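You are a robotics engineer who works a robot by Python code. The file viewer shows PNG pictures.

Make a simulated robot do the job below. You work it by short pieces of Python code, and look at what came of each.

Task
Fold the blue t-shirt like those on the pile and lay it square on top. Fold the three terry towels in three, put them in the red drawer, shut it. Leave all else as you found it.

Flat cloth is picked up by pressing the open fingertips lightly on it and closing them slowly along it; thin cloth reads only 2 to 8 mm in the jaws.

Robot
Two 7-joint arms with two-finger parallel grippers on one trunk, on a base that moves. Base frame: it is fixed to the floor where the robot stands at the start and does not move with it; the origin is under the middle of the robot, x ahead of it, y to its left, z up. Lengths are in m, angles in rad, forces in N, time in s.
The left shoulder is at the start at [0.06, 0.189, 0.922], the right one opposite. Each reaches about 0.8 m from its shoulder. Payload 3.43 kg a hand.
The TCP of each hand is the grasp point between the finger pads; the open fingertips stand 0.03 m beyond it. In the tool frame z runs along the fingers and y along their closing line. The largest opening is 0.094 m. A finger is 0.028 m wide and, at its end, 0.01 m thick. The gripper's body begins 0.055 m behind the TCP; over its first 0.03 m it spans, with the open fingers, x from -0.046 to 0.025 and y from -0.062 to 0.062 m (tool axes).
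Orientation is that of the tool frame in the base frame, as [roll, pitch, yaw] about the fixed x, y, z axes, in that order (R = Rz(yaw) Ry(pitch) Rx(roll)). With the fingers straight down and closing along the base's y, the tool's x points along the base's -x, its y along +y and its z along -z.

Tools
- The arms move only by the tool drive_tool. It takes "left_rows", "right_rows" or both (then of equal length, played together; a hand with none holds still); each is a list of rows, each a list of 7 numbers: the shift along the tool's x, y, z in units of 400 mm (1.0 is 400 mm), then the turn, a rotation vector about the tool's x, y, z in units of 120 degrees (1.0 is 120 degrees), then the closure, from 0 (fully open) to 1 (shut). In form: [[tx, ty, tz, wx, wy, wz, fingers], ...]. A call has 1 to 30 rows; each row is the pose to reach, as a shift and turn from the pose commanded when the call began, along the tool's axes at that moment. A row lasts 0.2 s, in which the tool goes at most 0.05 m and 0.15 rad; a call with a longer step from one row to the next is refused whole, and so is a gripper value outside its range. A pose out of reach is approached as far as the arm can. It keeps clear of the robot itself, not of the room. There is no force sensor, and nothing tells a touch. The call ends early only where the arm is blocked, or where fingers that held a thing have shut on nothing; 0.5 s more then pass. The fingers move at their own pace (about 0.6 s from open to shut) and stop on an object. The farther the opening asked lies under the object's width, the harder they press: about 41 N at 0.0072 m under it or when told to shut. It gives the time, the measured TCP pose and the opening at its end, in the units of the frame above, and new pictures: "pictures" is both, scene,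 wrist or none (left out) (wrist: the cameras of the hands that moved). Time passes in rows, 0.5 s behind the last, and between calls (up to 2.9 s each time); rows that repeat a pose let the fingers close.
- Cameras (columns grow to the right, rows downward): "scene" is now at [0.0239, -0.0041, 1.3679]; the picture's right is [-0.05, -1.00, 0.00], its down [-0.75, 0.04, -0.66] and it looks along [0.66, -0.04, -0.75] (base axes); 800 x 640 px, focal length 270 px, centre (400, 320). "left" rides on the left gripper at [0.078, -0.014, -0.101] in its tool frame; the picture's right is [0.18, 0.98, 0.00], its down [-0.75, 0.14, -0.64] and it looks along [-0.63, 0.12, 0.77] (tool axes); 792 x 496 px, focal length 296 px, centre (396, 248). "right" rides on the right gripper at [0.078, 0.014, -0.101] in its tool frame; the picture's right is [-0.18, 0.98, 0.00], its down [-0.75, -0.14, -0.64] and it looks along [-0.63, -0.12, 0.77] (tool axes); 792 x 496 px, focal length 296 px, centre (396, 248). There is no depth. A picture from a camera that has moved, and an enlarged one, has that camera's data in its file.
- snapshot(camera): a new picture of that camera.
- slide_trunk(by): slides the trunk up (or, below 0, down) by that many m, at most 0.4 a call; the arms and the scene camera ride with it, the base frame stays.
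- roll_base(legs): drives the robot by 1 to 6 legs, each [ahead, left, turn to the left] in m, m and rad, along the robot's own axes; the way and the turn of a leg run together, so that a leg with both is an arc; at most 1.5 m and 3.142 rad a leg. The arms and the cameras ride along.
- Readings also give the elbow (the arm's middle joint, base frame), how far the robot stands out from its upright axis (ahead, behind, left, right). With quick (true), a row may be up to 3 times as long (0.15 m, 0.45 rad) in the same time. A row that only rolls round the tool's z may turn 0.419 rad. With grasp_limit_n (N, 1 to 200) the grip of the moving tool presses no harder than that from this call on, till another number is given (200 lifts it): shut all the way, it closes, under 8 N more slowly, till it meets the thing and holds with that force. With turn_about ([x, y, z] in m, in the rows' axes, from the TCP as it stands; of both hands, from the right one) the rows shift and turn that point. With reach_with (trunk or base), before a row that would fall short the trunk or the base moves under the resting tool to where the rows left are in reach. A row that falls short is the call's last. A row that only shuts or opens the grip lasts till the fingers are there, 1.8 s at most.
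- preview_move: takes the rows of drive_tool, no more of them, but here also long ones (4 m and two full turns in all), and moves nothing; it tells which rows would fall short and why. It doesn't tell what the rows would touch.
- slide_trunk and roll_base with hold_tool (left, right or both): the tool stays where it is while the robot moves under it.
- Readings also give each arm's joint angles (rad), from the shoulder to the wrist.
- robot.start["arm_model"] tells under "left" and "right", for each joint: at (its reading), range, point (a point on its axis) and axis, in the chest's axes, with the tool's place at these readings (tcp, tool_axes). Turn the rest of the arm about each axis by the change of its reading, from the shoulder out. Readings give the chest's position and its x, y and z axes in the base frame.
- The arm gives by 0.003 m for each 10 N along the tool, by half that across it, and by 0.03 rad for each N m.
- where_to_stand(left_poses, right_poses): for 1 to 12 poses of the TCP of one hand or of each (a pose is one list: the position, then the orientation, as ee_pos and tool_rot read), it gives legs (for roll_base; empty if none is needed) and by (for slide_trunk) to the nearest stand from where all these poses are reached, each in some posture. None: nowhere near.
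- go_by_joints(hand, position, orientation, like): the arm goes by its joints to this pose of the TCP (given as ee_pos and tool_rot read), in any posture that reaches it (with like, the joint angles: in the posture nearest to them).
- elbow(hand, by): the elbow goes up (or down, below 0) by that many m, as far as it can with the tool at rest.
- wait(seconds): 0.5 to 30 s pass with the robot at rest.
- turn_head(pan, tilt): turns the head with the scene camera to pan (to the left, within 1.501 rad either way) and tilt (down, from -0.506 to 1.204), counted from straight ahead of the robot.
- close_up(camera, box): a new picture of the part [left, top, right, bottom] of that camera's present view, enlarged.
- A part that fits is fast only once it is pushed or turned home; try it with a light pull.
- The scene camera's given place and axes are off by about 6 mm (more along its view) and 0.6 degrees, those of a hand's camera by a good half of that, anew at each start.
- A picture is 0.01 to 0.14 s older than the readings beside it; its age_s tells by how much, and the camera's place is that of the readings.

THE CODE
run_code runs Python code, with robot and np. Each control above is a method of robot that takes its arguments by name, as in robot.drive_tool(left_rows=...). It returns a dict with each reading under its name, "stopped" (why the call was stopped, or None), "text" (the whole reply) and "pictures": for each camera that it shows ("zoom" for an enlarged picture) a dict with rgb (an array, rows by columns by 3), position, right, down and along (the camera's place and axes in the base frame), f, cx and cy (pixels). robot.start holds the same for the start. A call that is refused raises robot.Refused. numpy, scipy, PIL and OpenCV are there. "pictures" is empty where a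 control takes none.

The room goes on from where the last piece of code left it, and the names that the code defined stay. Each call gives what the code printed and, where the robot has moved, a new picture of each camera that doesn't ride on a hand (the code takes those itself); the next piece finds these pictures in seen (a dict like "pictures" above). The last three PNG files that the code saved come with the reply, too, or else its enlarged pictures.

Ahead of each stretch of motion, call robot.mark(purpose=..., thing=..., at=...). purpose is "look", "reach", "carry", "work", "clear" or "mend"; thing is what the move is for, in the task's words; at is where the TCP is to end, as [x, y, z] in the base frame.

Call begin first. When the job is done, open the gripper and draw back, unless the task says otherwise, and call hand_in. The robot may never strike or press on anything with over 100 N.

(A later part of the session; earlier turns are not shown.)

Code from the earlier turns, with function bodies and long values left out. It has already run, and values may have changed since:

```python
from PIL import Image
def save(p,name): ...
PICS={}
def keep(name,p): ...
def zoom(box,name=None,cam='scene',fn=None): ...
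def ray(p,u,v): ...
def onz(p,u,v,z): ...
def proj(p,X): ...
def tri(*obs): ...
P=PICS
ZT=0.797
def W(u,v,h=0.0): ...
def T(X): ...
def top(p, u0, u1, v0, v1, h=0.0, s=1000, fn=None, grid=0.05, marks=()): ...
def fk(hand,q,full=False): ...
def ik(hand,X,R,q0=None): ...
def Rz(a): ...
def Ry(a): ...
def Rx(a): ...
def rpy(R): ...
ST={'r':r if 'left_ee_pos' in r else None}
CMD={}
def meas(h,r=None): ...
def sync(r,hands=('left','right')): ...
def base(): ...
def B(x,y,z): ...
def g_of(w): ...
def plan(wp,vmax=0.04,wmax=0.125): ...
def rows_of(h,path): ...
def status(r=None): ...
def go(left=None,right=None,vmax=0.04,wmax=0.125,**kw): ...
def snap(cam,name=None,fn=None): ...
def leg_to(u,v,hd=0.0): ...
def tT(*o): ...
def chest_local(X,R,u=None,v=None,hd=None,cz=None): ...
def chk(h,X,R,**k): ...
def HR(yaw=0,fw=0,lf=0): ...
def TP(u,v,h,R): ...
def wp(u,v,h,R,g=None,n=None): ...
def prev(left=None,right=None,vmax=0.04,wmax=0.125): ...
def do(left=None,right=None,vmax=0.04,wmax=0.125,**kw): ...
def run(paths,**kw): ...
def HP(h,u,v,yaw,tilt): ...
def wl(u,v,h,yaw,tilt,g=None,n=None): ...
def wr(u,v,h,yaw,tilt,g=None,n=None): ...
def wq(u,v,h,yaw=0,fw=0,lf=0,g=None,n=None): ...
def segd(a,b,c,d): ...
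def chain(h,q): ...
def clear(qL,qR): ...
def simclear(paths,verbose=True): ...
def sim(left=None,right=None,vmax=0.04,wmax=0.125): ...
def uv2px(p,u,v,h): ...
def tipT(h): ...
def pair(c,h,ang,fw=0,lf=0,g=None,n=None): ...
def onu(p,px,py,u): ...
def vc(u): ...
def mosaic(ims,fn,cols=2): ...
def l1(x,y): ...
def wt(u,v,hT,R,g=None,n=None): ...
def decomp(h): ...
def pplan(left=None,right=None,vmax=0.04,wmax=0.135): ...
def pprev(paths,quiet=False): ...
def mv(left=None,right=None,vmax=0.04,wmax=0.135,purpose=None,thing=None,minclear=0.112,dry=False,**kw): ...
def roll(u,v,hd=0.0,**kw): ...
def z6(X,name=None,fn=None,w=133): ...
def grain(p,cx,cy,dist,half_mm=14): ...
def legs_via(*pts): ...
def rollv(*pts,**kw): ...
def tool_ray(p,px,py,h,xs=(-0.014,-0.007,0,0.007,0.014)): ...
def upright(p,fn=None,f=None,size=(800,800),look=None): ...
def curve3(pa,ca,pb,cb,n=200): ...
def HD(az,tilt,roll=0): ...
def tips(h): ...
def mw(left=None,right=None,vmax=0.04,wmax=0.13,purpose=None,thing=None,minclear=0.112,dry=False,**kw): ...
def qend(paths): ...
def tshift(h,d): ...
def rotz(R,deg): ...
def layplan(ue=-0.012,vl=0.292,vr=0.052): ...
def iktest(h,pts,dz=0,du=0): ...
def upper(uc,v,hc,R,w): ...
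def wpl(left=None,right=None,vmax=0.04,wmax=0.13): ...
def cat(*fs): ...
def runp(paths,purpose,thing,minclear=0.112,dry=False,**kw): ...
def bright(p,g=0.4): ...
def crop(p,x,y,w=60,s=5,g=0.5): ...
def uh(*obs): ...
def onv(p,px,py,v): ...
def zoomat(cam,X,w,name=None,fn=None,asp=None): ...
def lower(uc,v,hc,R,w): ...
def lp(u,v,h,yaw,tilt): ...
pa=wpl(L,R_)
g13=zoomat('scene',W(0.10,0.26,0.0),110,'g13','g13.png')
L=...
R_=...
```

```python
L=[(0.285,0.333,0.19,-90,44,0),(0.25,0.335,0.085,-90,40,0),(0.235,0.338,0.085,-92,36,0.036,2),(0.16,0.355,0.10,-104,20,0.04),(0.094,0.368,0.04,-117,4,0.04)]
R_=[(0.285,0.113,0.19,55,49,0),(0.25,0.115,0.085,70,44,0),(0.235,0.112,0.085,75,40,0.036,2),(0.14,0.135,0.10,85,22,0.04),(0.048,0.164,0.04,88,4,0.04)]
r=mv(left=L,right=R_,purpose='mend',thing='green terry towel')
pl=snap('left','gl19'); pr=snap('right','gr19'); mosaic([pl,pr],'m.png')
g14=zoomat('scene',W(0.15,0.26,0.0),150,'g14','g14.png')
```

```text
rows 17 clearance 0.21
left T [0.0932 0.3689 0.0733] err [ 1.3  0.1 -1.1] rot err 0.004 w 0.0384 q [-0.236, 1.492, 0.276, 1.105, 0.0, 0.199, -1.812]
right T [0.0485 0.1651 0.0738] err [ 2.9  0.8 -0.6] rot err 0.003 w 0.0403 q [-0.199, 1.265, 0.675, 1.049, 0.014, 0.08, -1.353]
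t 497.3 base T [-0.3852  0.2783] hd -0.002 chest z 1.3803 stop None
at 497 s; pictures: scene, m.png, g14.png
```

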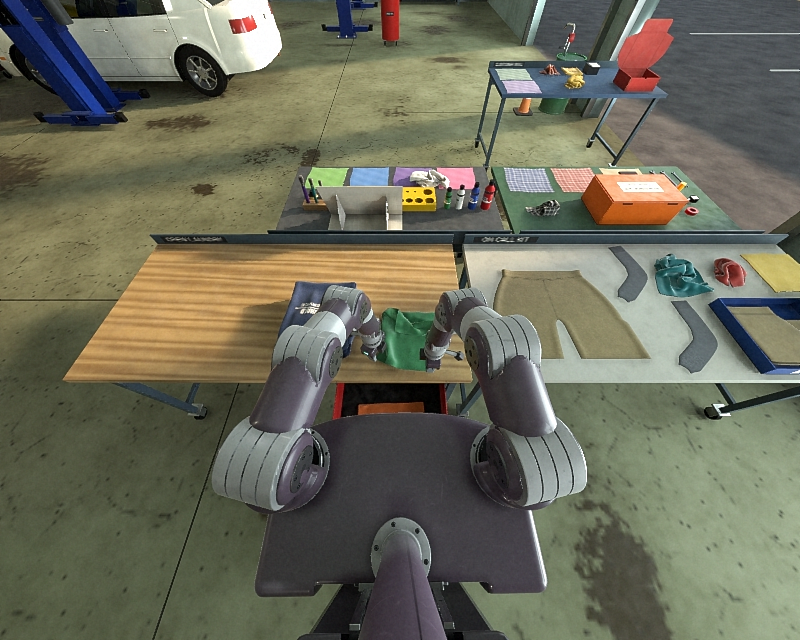

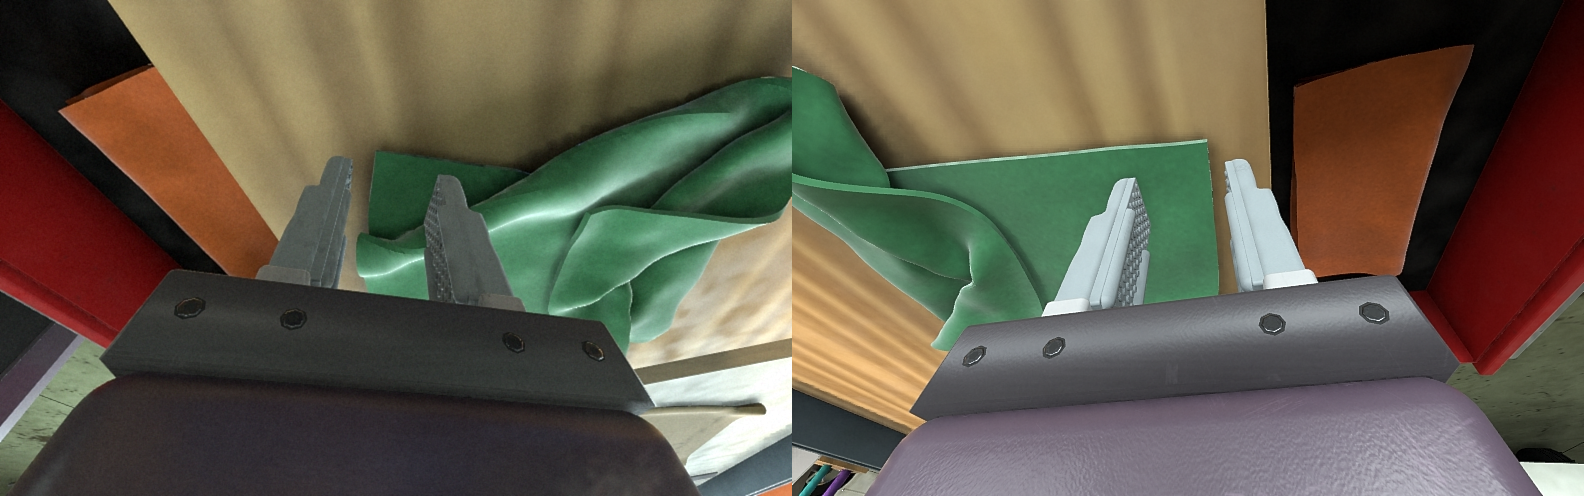

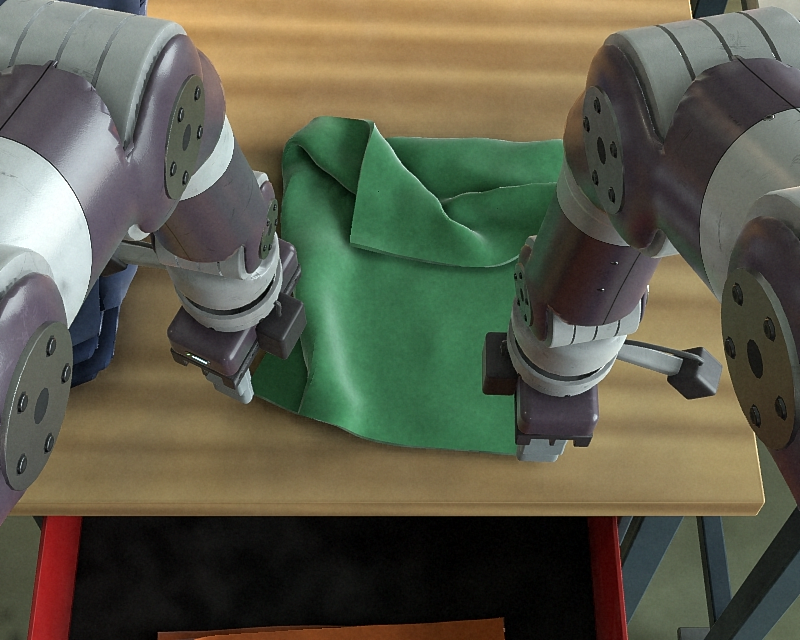

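```python
G=T(onz(P['gl19'],376,152,ZT+0.004)); G2=T(onz(P['gl19'],368,232,ZT+0.004)); G3=T(onz(P['gl19'],520,170,ZT+0.004))
D=T(onz(P['gr19'],415,141,ZT+0.004)); D2=T(onz(P['gr19'],426,290,ZT+0.004)); D3=T(onz(P['gr19'],200,160,ZT+0.004))
print(G,G2,G3,D,D2,D3,sep='\n')
def pinch_pts(C,az,side,depth=0.026,inset=0.011,w=0.04):
    a=np.array([np.cos(np.radians(az)),np.sin(np.radians(az))]); b=side*np.array([-a[1],a[0]])
    p=C[:2]+inset*b+depth*a; return p-a*w/2,p-a*0.004
l0,l1=pinch_pts(G,-27,-1); r0,r1=pinch_pts(D,-2,1); print(l0,l1,r0,r1)
assert np.linalg.norm(l0-[0.094,0.368])<0.015 and np.linalg.norm(r0-[0.048,0.164])<0.015
r=mv(left=[(*l0,0.001,None,None,0.04,2),(*l1,0.0005,None,None,0.004,7),(None,None,None,None,None,0,1)],right=[(*r0,0.001,None,None,0.04,2),(*r1,0.0005,None,None,0.004,7),(None,None,None,None,None,0,1)],purpose='reach',thing='green terry towel')
zl=zoom([290,100,510,240],'glz20',cam='left'); zr=zoom([290,100,510,240],'grz20',cam='right'); mosaic([bright(zl,0.7),bright(zr,0.7)],'m.png')
```

```text
[0.0894 0.381  0.004 ]
[0.0649 0.3275 0.004 ]
[0.1723 0.3415 0.004 ]
[0.0395 0.1509 0.004 ]
[0.053  0.2803 0.004 ]
[0.1739 0.137  0.004 ]
[0.0898 0.3685] [0.104  0.3612] [0.0459 0.1617] [0.0619 0.1612]
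rows 10 clearance 0.205
left T [0.1035 0.3614 0.0373] err [ 1.4 -0.6  2.4] rot err 0.008 w 0.0038 q [-0.243, 1.684, 0.197, 0.906, 0.026, 0.281, -1.831]
right T [0.0622 0.163  0.0365] err [2.8 1.6 1.6] rot err 0.006 w 0.0065 q [-0.183, 1.464, 0.576, 0.878, 0.033, 0.154, -1.381]
t 505.5 base T [-0.3851  0.2783] hd -0.002 chest z 1.3803 stop None
at 506 s; pictures: scene, m.png
```

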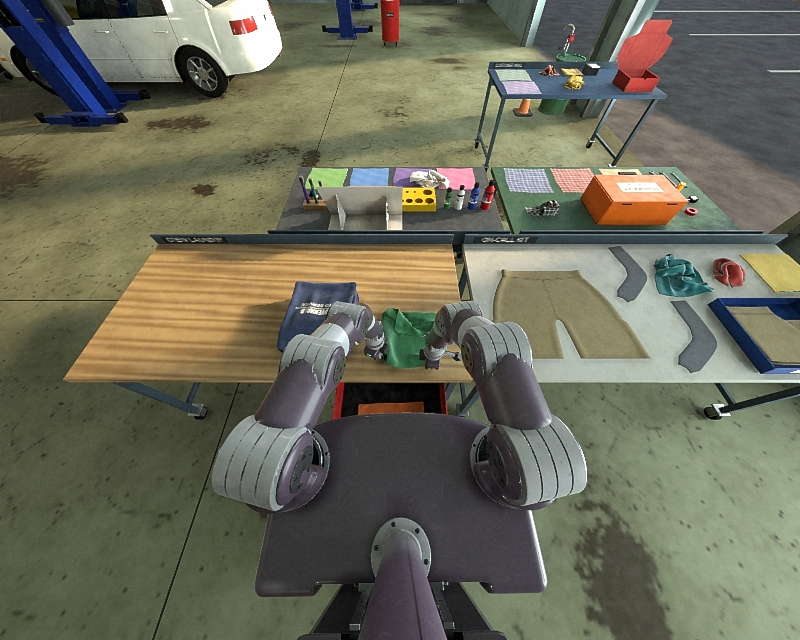

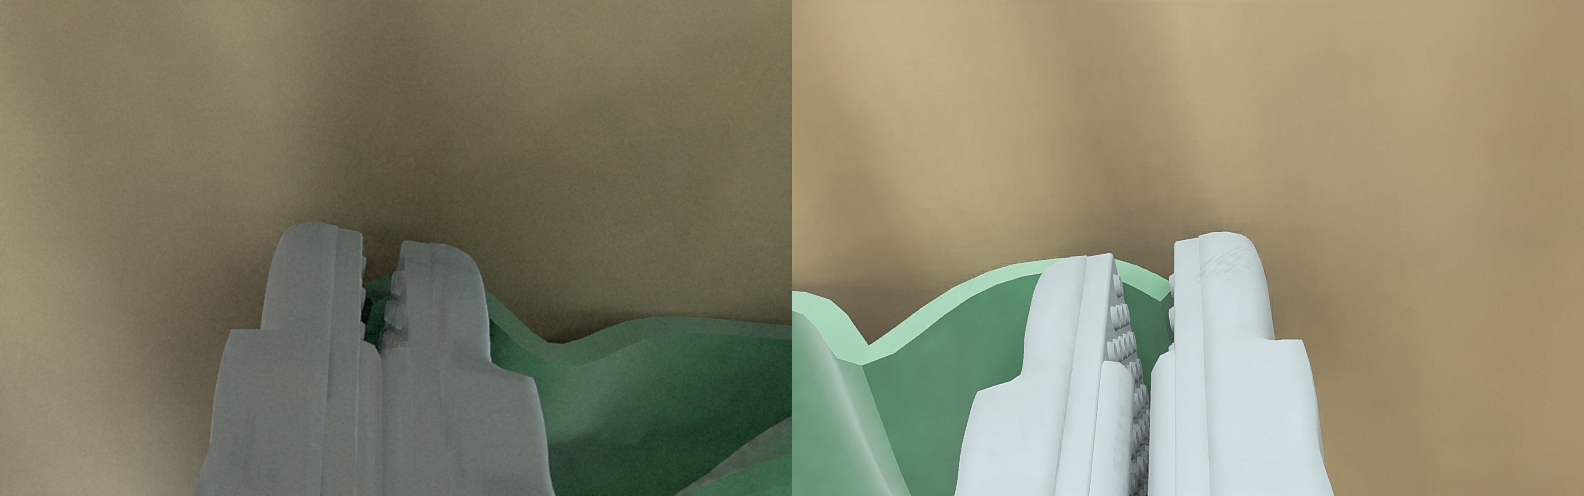

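```python
r=mv(left=[(0.102,0.36,0.055,-108,10,0,3)],right=[(0.07,0.15,0.055,89,10,0,3)],purpose='work',thing='green terry towel')
zl=zoom([250,60,550,250],'glz21',cam='left'); zr=zoom([250,60,550,250],'grz21',cam='right'); mosaic([bright(zl,0.7),bright(zr,0.7)],'m.png')
```

```text
rows 3 clearance 0.208
left T [0.0978 0.3619 0.0878] err [ 0.9  0.4 -1.2] rot err 0.004 w 0.0027 q [-0.25, 1.414, 0.337, 1.182, -0.002, 0.035, -1.637]
right T [0.0661 0.1506 0.0876] err [ 1.5  1.  -1.4] rot err 0.003 w 0.0027 q [-0.154, 1.171, 0.817, 0.988, -0.04, -0.009, -1.356]
t 507.4 base T [-0.3852  0.2783] hd -0.002 chest z 1.3832 stop None
at 508 s; pictures: scene, m.png
```

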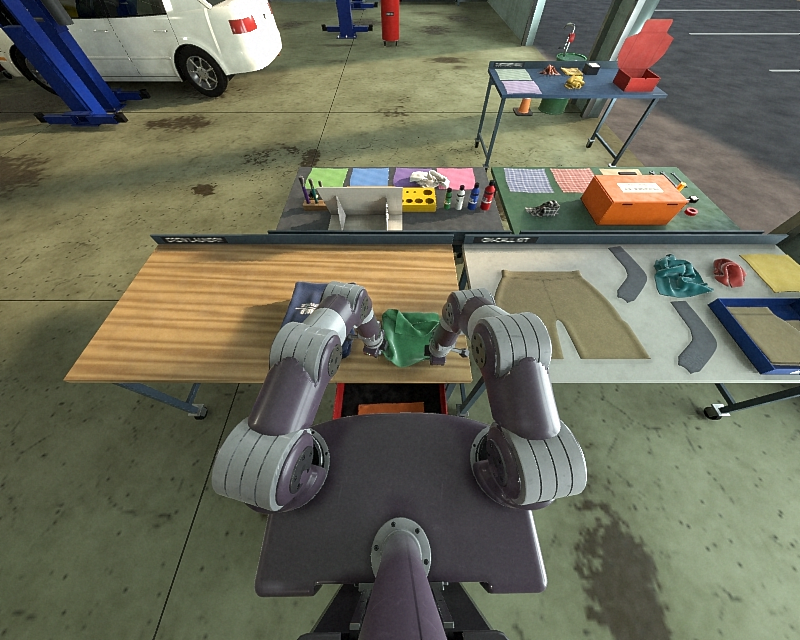

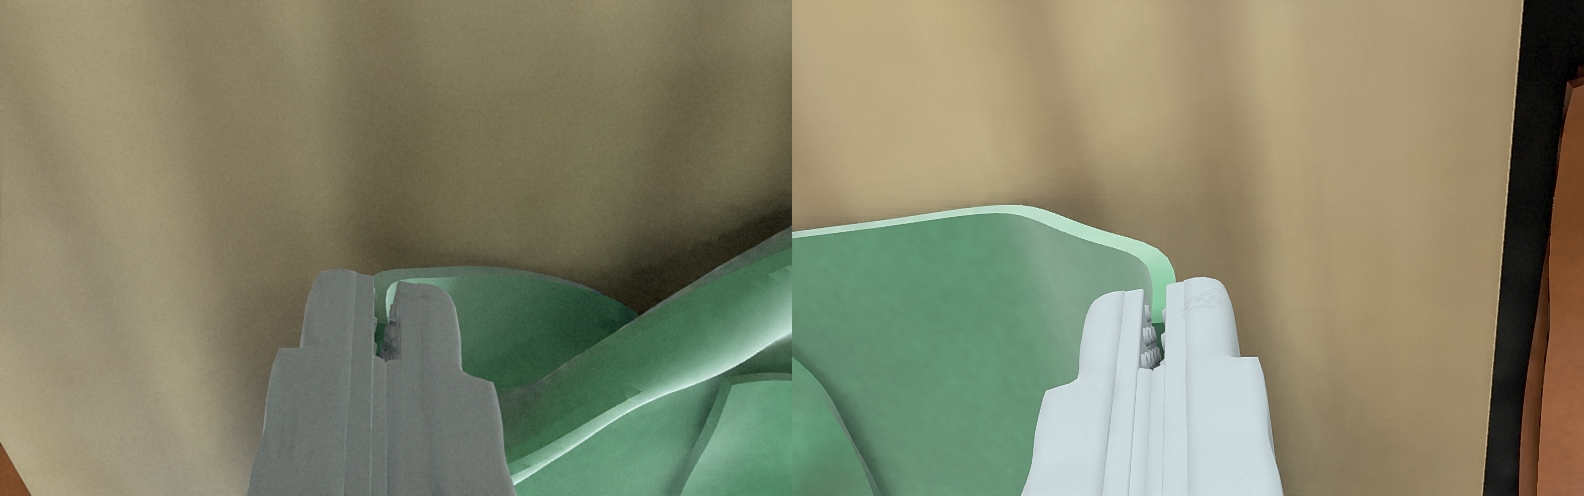

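```python
L=[(0.11,0.352,0.16,-95,18,0),(0.10,0.346,0.33,-90,26,0),(0.06,0.344,0.455,-90,30,0),(0.005,0.344,0.472,-90,28,0,4)]
R_=[(0.10,0.122,0.16,90,18,0),(0.10,0.108,0.33,90,26,0),(0.06,0.106,0.455,90,30,0),(0.005,0.106,0.472,90,28,0,4)]
r=mv(left=L,right=R_,purpose='work',thing='green terry towel')
robot.wait(seconds=1.5)
g15=zoomat('scene',W(0.02,0.22,0.25),200,'g15','g15.png'); pl=snap('left','gl22'); pr=snap('right','gr22'); mosaic([pl,pr],'m.png')
```

```text
rows 16 clearance 0.222
left T [-0.0076  0.3497  0.5017] err [ 0.8  0.6 -1.3] rot err 0.004 w 0.0027 q [-0.358, -0.084, 0.344, 2.292, 0.019, 0.103, -1.236]
right T [-0.0078  0.1065  0.5024] err [ 1.5  0.9 -0.6] rot err 0.003 w 0.0027 q [-0.056, -0.326, 0.614, 2.21, -0.026, 0.152, -1.489]
t 511.3 base T [-0.3851  0.2783] hd -0.002 chest z 1.3834 stop None
at 515 s; pictures: scene, g15.png, m.png
```

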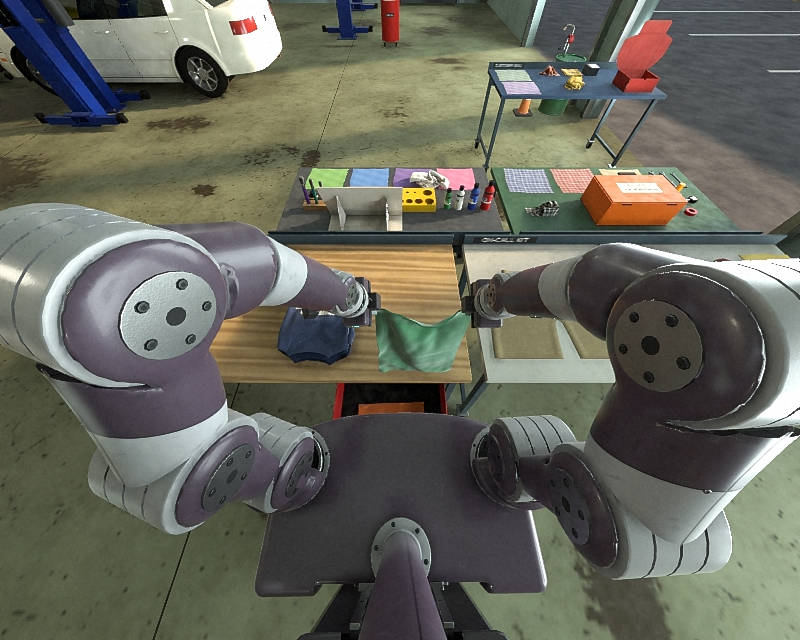

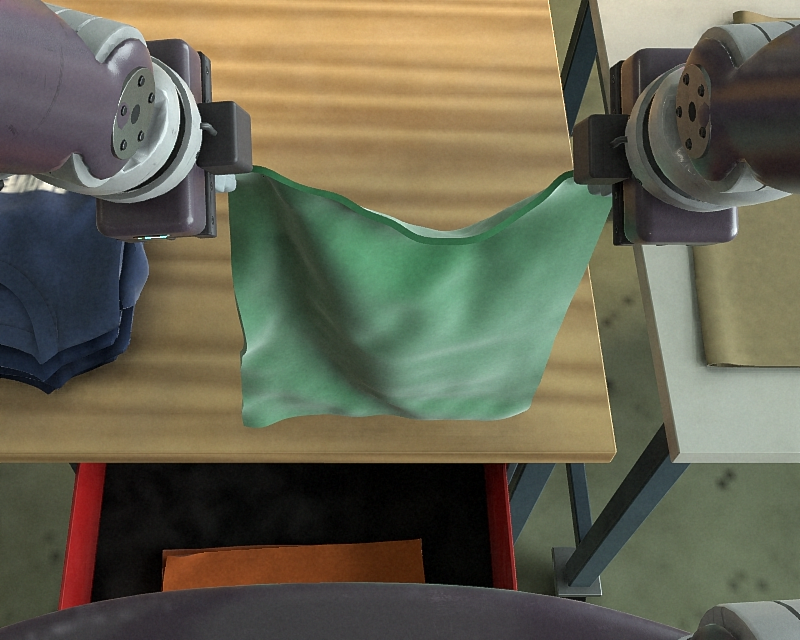

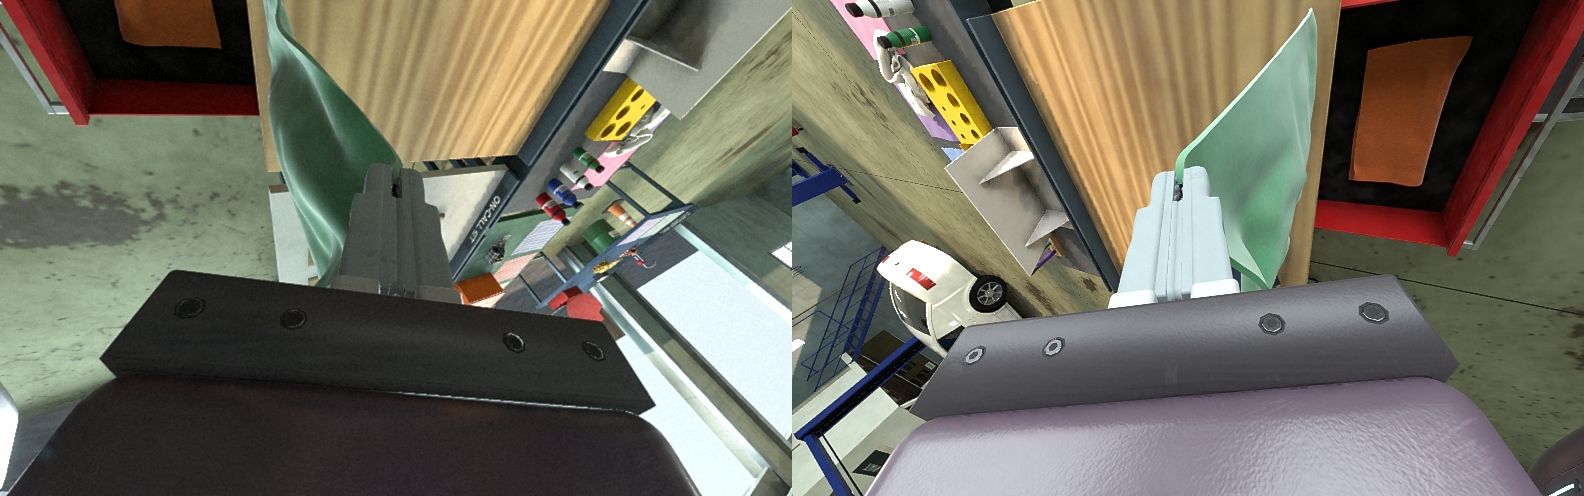

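```python
b=tT((P['g15'],528,408),(P['gr22'],520,10)); print(b)
for px in [(243,425),(300,418),(420,417),(528,408)]: print(px,np.round(T(onz(P['g15'],*px,ZT+b[0][2])),3))
top_=[(250,168),(300,187),(360,210),(420,237),(455,241),(490,232),(540,197),(578,174)]
for h in (0.475,0.465):
    pts=np.array([T(onz(P['g15'],*q,ZT+h)) for q in top_]); print(h,np.round(pts[[0,4,-1]],3),np.linalg.norm(np.diff(pts,axis=0),axis=1).sum()-np.linalg.norm(pts[0]-pts[-1]))
```

```text
(array([0.0366, 0.0831, 0.0273]), [0.0014, 0.0014])
(243, 425) [0.02  0.362 0.027]
(300, 418) [0.027 0.307 0.027]
(420, 417) [0.028 0.19  0.027]
(528, 408) [0.038 0.084 0.027]
0.475 [[ 0.011  0.328  0.475]
 [-0.041  0.204  0.475]
 [ 0.007  0.126  0.475]] 0.026127753186275138
0.465 [[ 0.018  0.328  0.465]
 [-0.035  0.203  0.465]
 [ 0.014  0.123  0.465]] 0.026606634293061815
at 515 s; pictures: none, as the robot has not moved
```

```python
L=[(-0.012,0.347,0.456,-90,24,0,3),(-0.002,0.347,0.434,-90,24,0,2),(0.058,0.347,0.41,-90,29,0,3),(0.13,0.347,0.355,-90,35,0),(0.20,0.347,0.305,-90,40,0),(0.248,0.347,0.268,-90,44,0)]
R_=[(-0.012,0.092,0.456,90,24,0,3),(-0.002,0.091,0.434,90,24,0,2),(0.058,0.091,0.41,90,29,0,3),(0.13,0.091,0.355,90,35,0),(0.20,0.091,0.305,90,40,0),(0.248,0.091,0.268,90,44,0)]
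r=mv(left=L,right=R_,purpose='work',thing='green terry towel')
g16=zoomat('scene',W(0.15,0.22,0.1),170,'g16','g16.png'); top(g16,-0.03,0.30,0.03,0.43,h=0.004,s=1800,fn='t.png')
```

```text
rows 16 clearance 0.251
left T [0.2293 0.3515 0.292 ] err [ 1.7 -0.2 -2.1] rot err 0.007 w 0.0027 q [-0.209, 0.949, 0.389, 1.44, 0.007, -0.401, -1.368]
right T [0.2298 0.093  0.2928] err [ 3.1  1.4 -1.3] rot err 0.004 w 0.0027 q [-0.007, 0.88, 0.49, 1.431, 0.016, -0.428, -1.578]
t 518.9 base T [-0.3851  0.2783] hd -0.002 chest z 1.384 stop None
at 520 s; pictures: scene, g16.png, t.png
```

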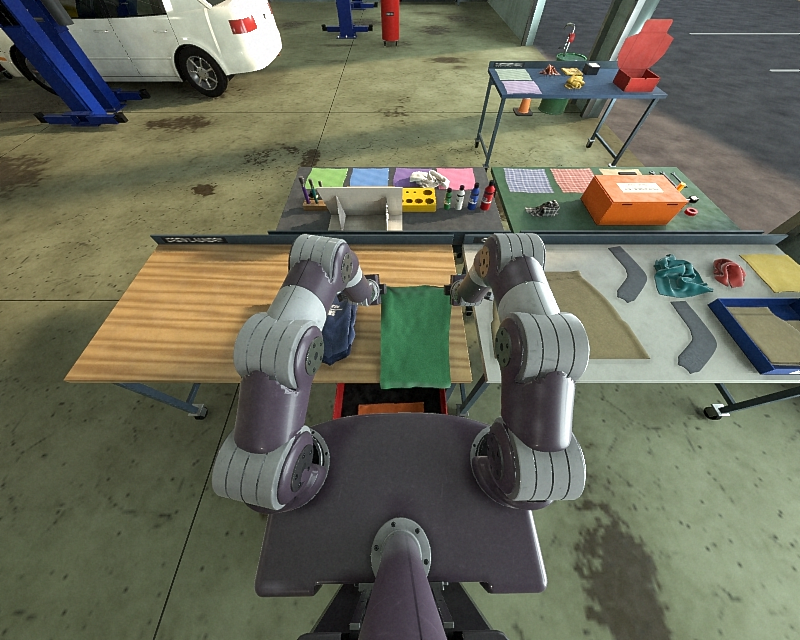

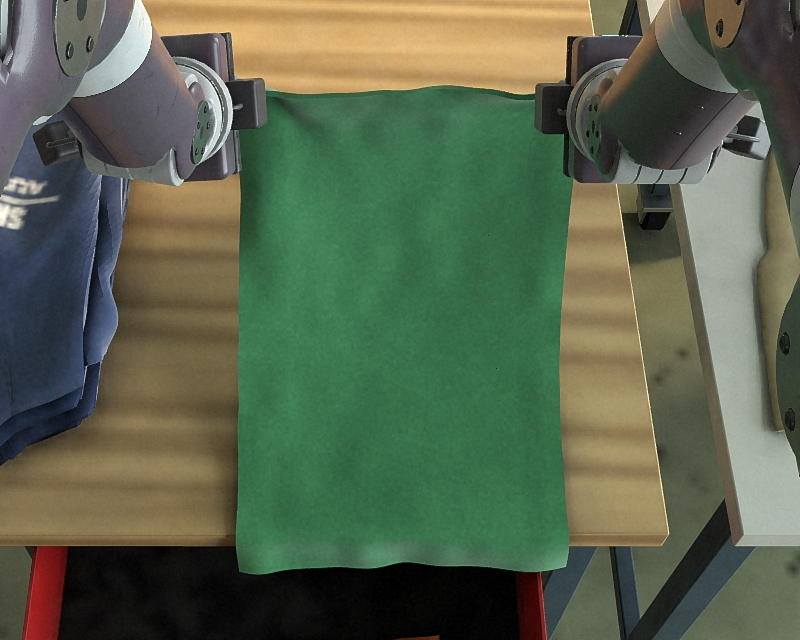

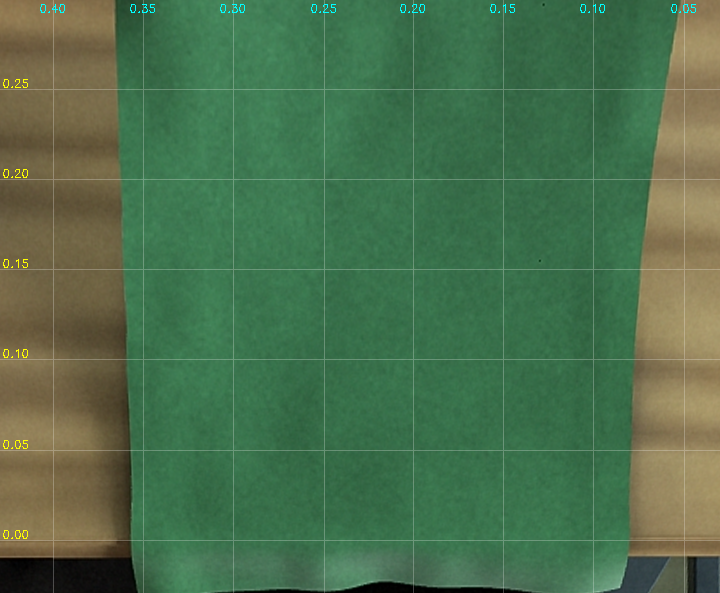

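```python
status()
```

```text
left T [0.2293 0.3515 0.292 ] err [ 1.7 -0.2 -2.1] rot err 0.007 w 0.0027 q [-0.209, 0.949, 0.389, 1.44, 0.007, -0.401, -1.368]
right T [0.2298 0.093  0.2928] err [ 3.1  1.4 -1.3] rot err 0.004 w 0.0027 q [-0.007, 0.88, 0.49, 1.431, 0.016, -0.428, -1.578]
t 518.9 base T [-0.3851  0.2783] hd -0.002 chest z 1.384 stop None
at 520 s; pictures: none, as the robot has not moved
```

```python
p=snap('scene','h0','h0.png')
z=zoomat('scene',W(0.1,0.22,0),260,'h0z','h0z.png')
pl=snap('left','h0l'); pr=snap('right','h0r')
Image.fromarray(np.hstack([upright(pl) if False else pl['rgb'],pr['rgb']]).astype(np.uint8)).save('h0w.png')
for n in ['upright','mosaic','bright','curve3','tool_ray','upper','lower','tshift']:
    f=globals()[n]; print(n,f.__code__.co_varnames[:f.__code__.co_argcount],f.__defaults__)
```

```text
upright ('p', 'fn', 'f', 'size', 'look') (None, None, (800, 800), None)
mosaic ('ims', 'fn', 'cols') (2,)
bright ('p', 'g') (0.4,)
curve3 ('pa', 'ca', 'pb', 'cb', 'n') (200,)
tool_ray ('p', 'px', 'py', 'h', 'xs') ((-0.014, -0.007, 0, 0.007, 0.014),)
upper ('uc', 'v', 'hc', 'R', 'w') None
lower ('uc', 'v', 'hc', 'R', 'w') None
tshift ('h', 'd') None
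at 525 s; pictures: h0.png, h0z.png, h0w.png
```

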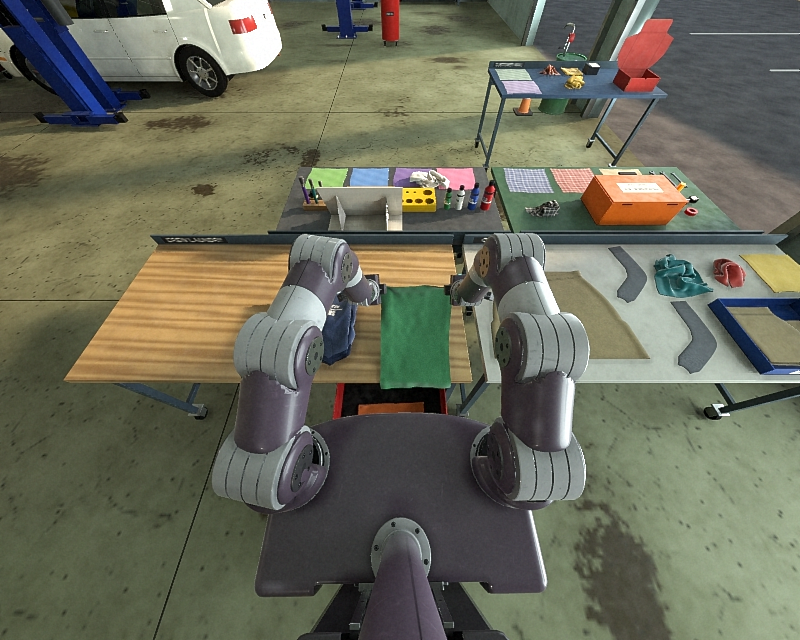

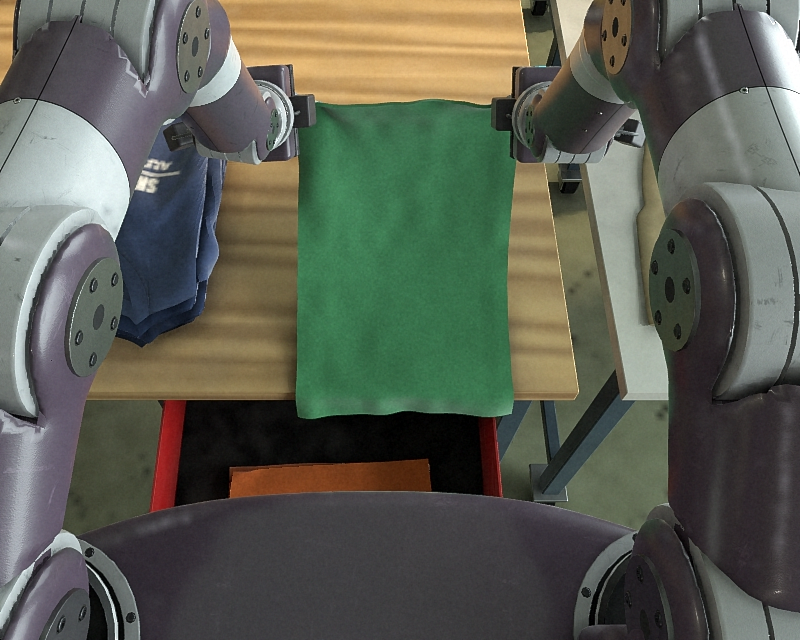

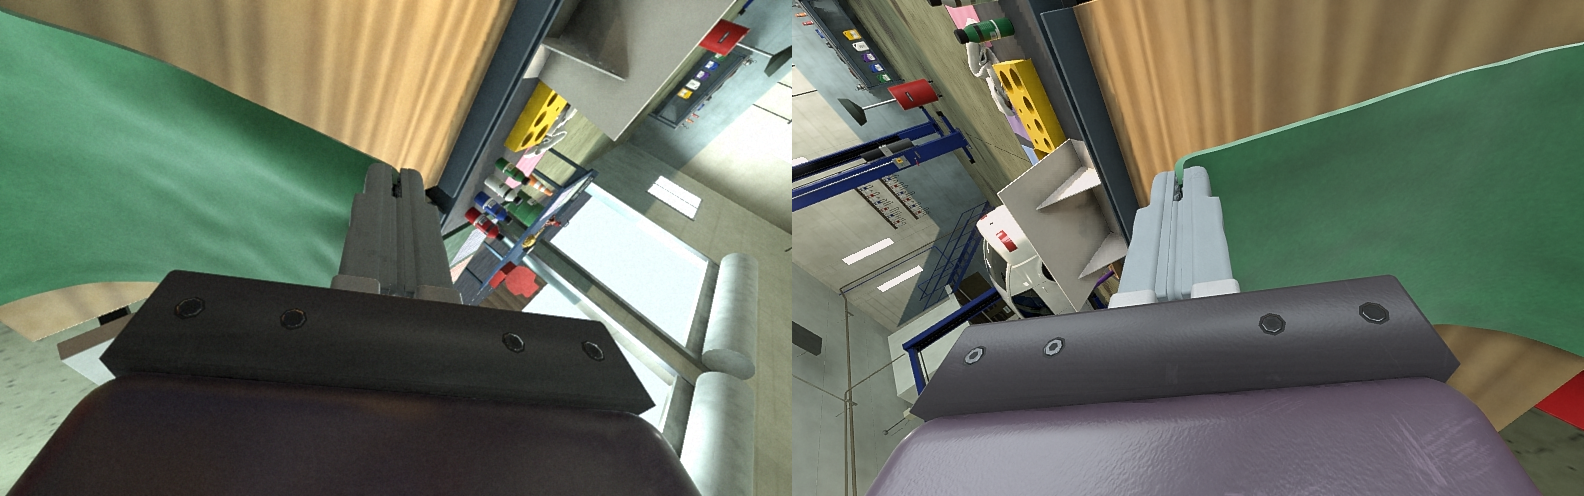

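```python
z=PICS['h0z']
for px in [(297,417),(400,413),(513,414)]:
    print([np.round(T(onz(z,*px,ZT+h)),3) for h in (0,-0.015,-0.03)])
robot.mark(purpose='carry',thing='green terry towel',at=[float(x) for x in W(0.315,0.35,0.292)])
roll(-0.30,0.278,0.0)
z=zoomat('scene',W(0.17,0.22,0),260,'h1z','h1z.png')
top(z,-0.08,0.3,0.0,0.45,0.003,2000,'h1t.png');
```

```text
[array([-0.03 ,  0.355,  0.   ]), array([-0.025,  0.356, -0.015]), array([-0.02 ,  0.357, -0.03 ])]
[array([-0.025,  0.225,  0.   ]), array([-0.02 ,  0.224, -0.015]), array([-0.015,  0.224, -0.03 ])]
[array([-0.026,  0.083,  0.   ]), array([-0.021,  0.08 , -0.015]), array([-0.016,  0.077, -0.03 ])]
left T [0.3135 0.3532 0.291 ] err [0. 0. 0.] rot err 0.000 w 0.0027 q [-0.211, 0.948, 0.389, 1.443, 0.009, -0.403, -1.368]
right T [0.3146 0.0938 0.2921] err [0. 0. 0.] rot err 0.000 w 0.0027 q [-0.005, 0.878, 0.492, 1.435, 0.014, -0.431, -1.578]
t 526.8 base T [-0.2977  0.2777] hd 0.006 chest z 1.3838 stop None
at 528 s; pictures: scene, h1z.png, h1t.png
```

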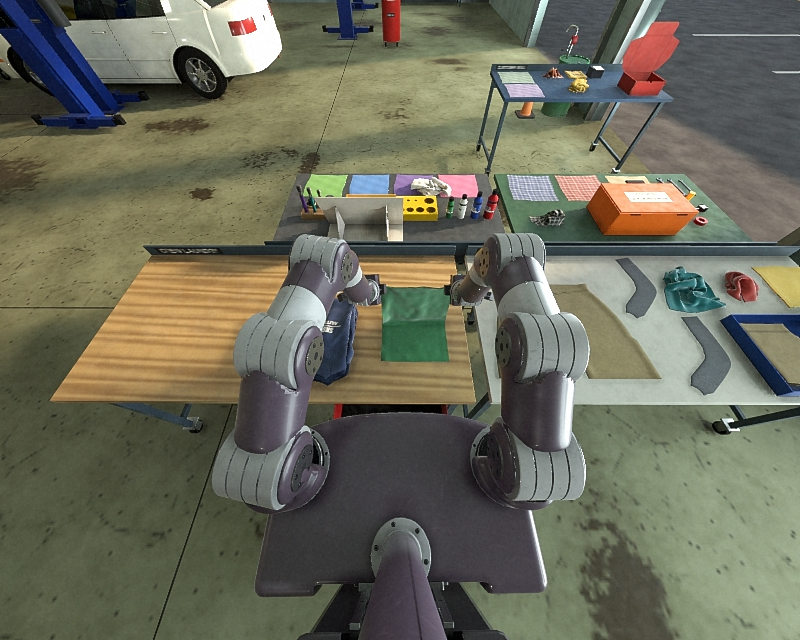

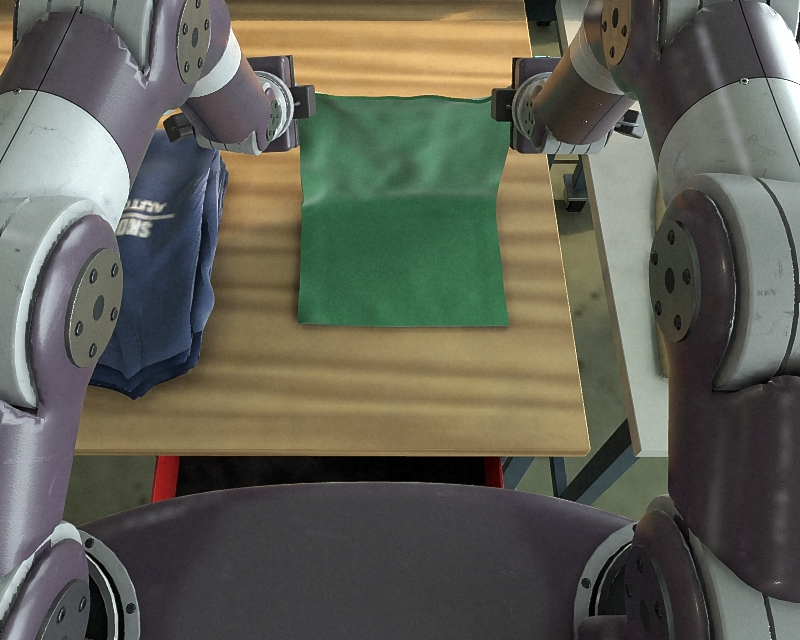

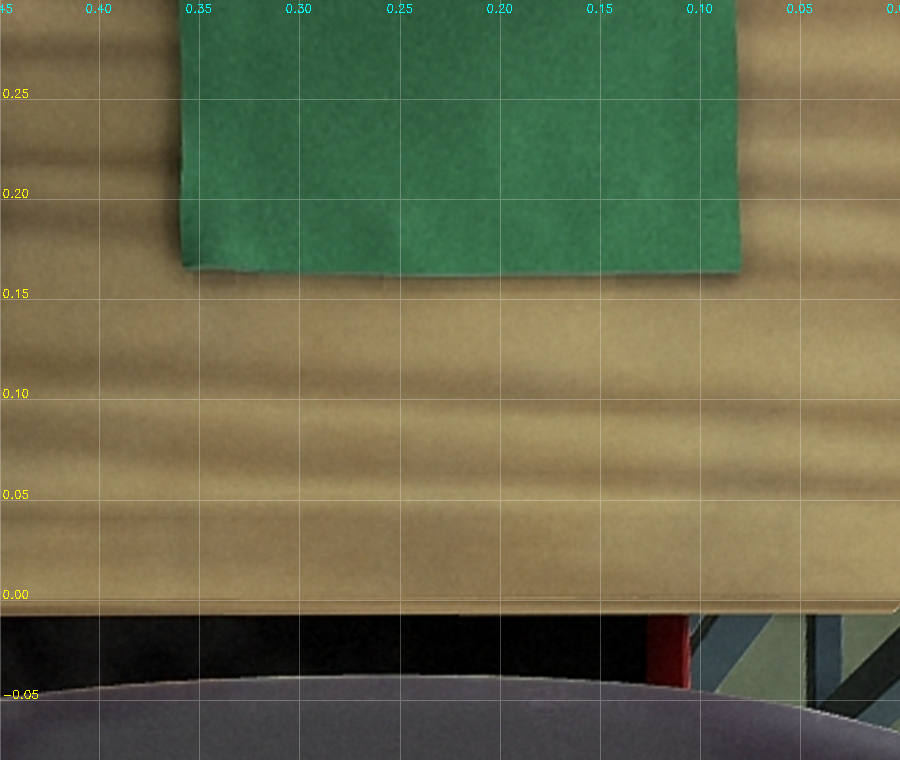

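```python
pl=snap('left','h1l'); pr=snap('right','h1r')
a=upright(pl); b=upright(pr)
mosaic([a['rgb'],b['rgb']],'h1w.png') if isinstance(a,dict) else mosaic([a,b],'h1w.png')
print(tips('left'),tips('right'),decomp('left'),decomp('right'))
```

```text
[0.3338 0.3491 0.2693] [0.3353 0.0938 0.2704] (array([  0.3338,   0.3491,   0.2648, -89.7468,  43.6118,   1.    ]), array([ 0.0015, -0.0007,  0.0016])) (array([ 0.3353,  0.0938,  0.2659, 90.1849, 43.6926,  1.    ]), array([-0.0034,  0.0008, -0.0033]))
at 531 s; pictures: h1w.png
```

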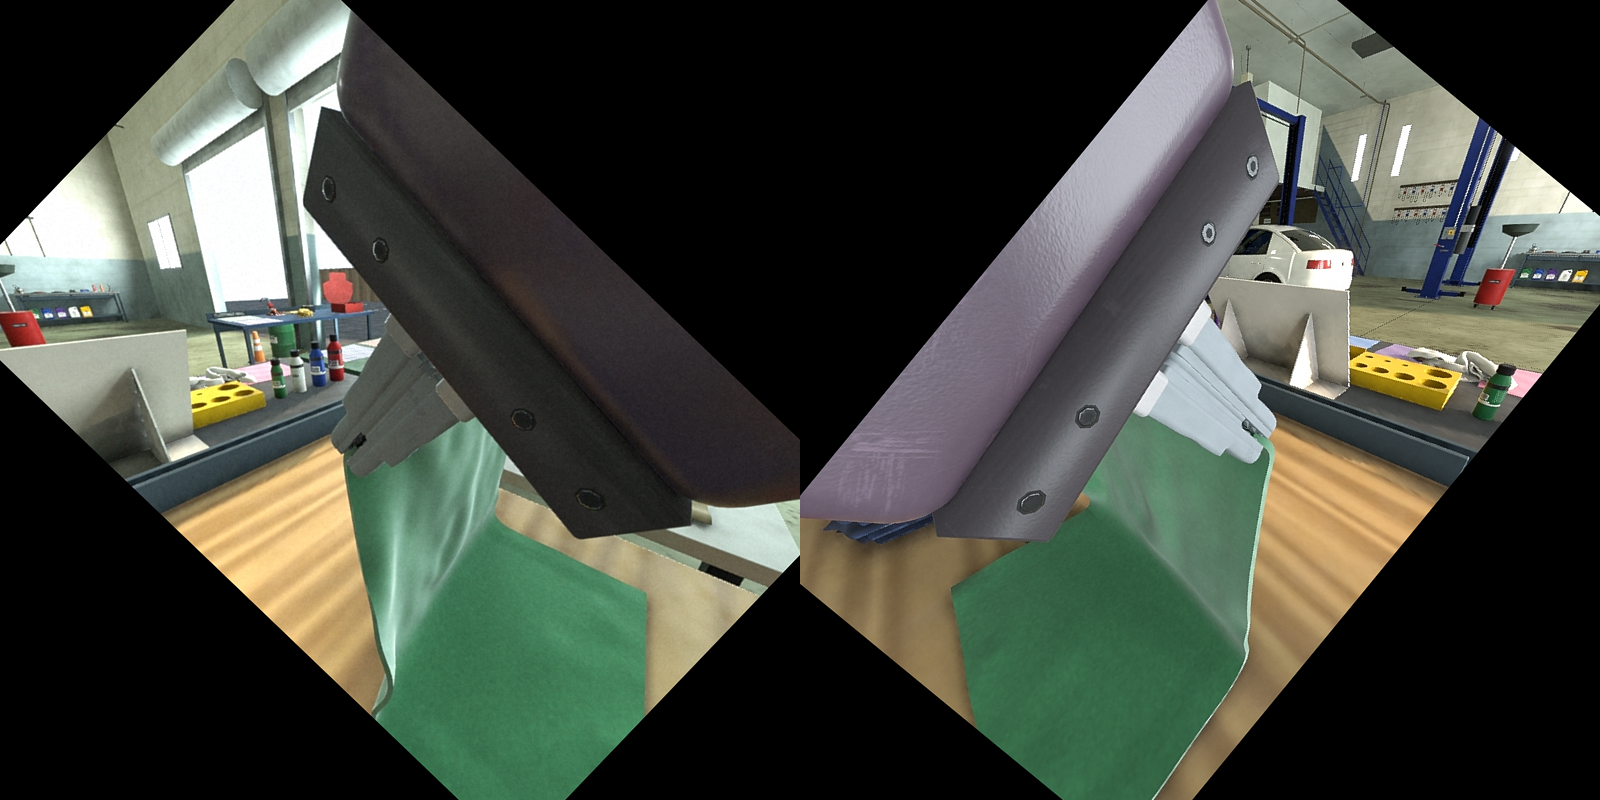

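```python
ue=0.166
def fold1(v,yaw):
    pts=[(0.395,0.205,46),(ue+0.29,0.146,48)]
    c=np.array([ue+0.30,0.008])
    for a,r,t in ((115,0.139,46),(135,0.138,44),(155,0.137,42),(173,0.136,40)):
        pts.append((c[0]+r*np.cos(np.radians(a)),c[1]+r*np.sin(np.radians(a)),t))
    return [(u,v,h,yaw,t,None) for u,h,t in pts]
L=fold1(0.349,-90); Rr=fold1(0.094,90); print(np.round([w[:5] for w in L],3))
pa=pplan(left=L,right=Rr,vmax=0.025)
print(pprev(pa))
for cz in (1.384,1.30,1.23,1.18):
    for h in pa:
        q=np.array(ST['r'][h+'_joint angles']); worst=0
        for a in pa[h]:
            q,e,er=ik(h,*chest_local(a[0],a[1],cz=cz),q); worst=max(worst,e+0.2*er)
        print(cz,h,round(worst,4),np.round(q,2))
```

```text
[[  0.395   0.349   0.205 -90.     46.   ]
 [  0.456   0.349   0.146 -90.     48.   ]
 [  0.407   0.349   0.134 -90.     46.   ]
 [  0.368   0.349   0.106 -90.     44.   ]
 [  0.342   0.349   0.066 -90.     42.   ]
 [  0.331   0.349   0.025 -90.     40.   ]]
17 rows; left hand would fall short: row 8 (row 8: the arm is stretched; short by 0.006 m and 0.0 rad; another posture of the arm reaches the last pose; with reach_with the robot looks for a place from which the rows are in reach)
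False
1.384 left 0.0078 [-0.21  1.95  0.02  0.71 -0.   -0.24 -1.36]
1.384 right 0.0 [-0.    1.83  0.22  0.69 -0.   -0.29 -1.56]
1.3 left 0.0 [-0.21  1.48  0.31  1.   -0.   -0.34 -1.36]
1.3 right 0.0 [-0.    1.42  0.39  1.03 -0.   -0.39 -1.56]
1.23 left 0.0 [-0.21  1.22  0.36  1.22 -0.   -0.35 -1.36]
1.23 right 0.0 [-0.    1.16  0.45  1.23 -0.   -0.39 -1.56]
1.18 left 0.0 [-0.21  1.07  0.36  1.34 -0.   -0.32 -1.36]
1.18 right 0.0 [-0.    1.    0.45  1.35  0.   -0.36 -1.56]
at 535 s; pictures: scene
```

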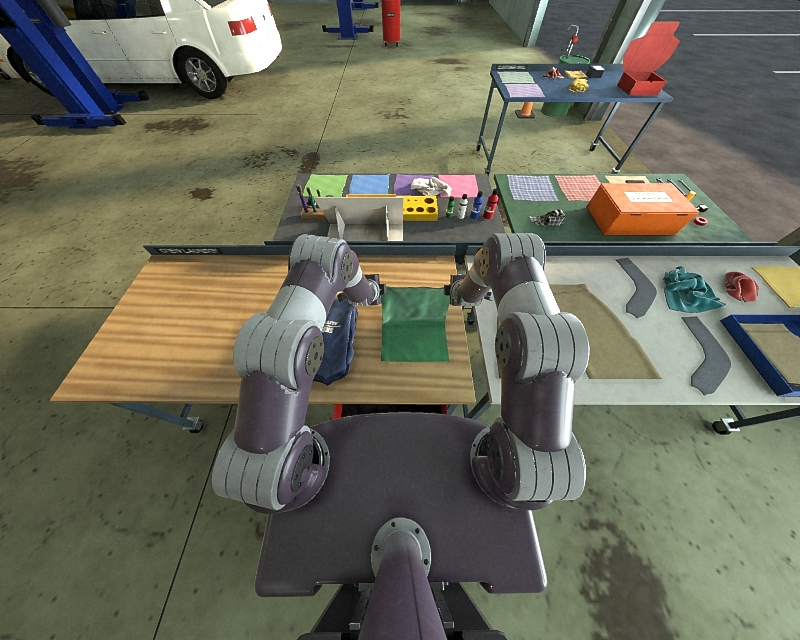

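```python
robot.mark(purpose='work',thing='green terry towel',at=[float(x) for x in CMD['left'][0]])
r=robot.slide_trunk(by=-0.154,hold_tool='both'); sync(r); status()
mv(left=L[:2],right=Rr[:2],vmax=0.025,purpose='work',thing='green terry towel')
z=zoomat('scene',W(0.3,0.22,0),260,'h2z','h2z.png')
top(z,0.1,0.55,0.0,0.45,0.003,1600,'h2t.png');
pl=snap('left','h2l'); pr=snap('right','h2r')
a=upright(pl); b=upright(pr)
mosaic([a['rgb'],b['rgb']],'h2w.png') if isinstance(a,dict) else mosaic([a,b],'h2w.png')
```

```text
left T [0.3127 0.3536 0.292 ] err [0. 0. 0.] rot err 0.000 w 0.0027 q [-0.208, 0.546, 0.424, 1.541, 0.007, -0.133, -1.37]
right T [0.3134 0.094  0.2927] err [0. 0. 0.] rot err 0.000 w 0.0027 q [-0.005, 0.473, 0.51, 1.543, 0.031, -0.152, -1.597]
t 542.0 base T [-0.2979  0.2778] hd 0.006 chest z 1.2394 stop None
rows 8 clearance 0.259
left T [0.4331 0.3526 0.1708] err [-0.9  0.1  0.2] rot err 0.002 w 0.0027 q [-0.175, 1.237, 0.239, 0.873, 0.031, -0.047, -1.433]
right T [0.4325 0.0942 0.1703] err [-1.1  0.6 -0.3] rot err 0.003 w 0.0027 q [-0.002, 1.166, 0.325, 0.901, -0.023, -0.089, -1.543]
t 544.7 base T [-0.2979  0.2778] hd 0.006 chest z 1.2394 stop None
at 547 s; pictures: scene, h2z.png, h2t.png, h2w.png
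```

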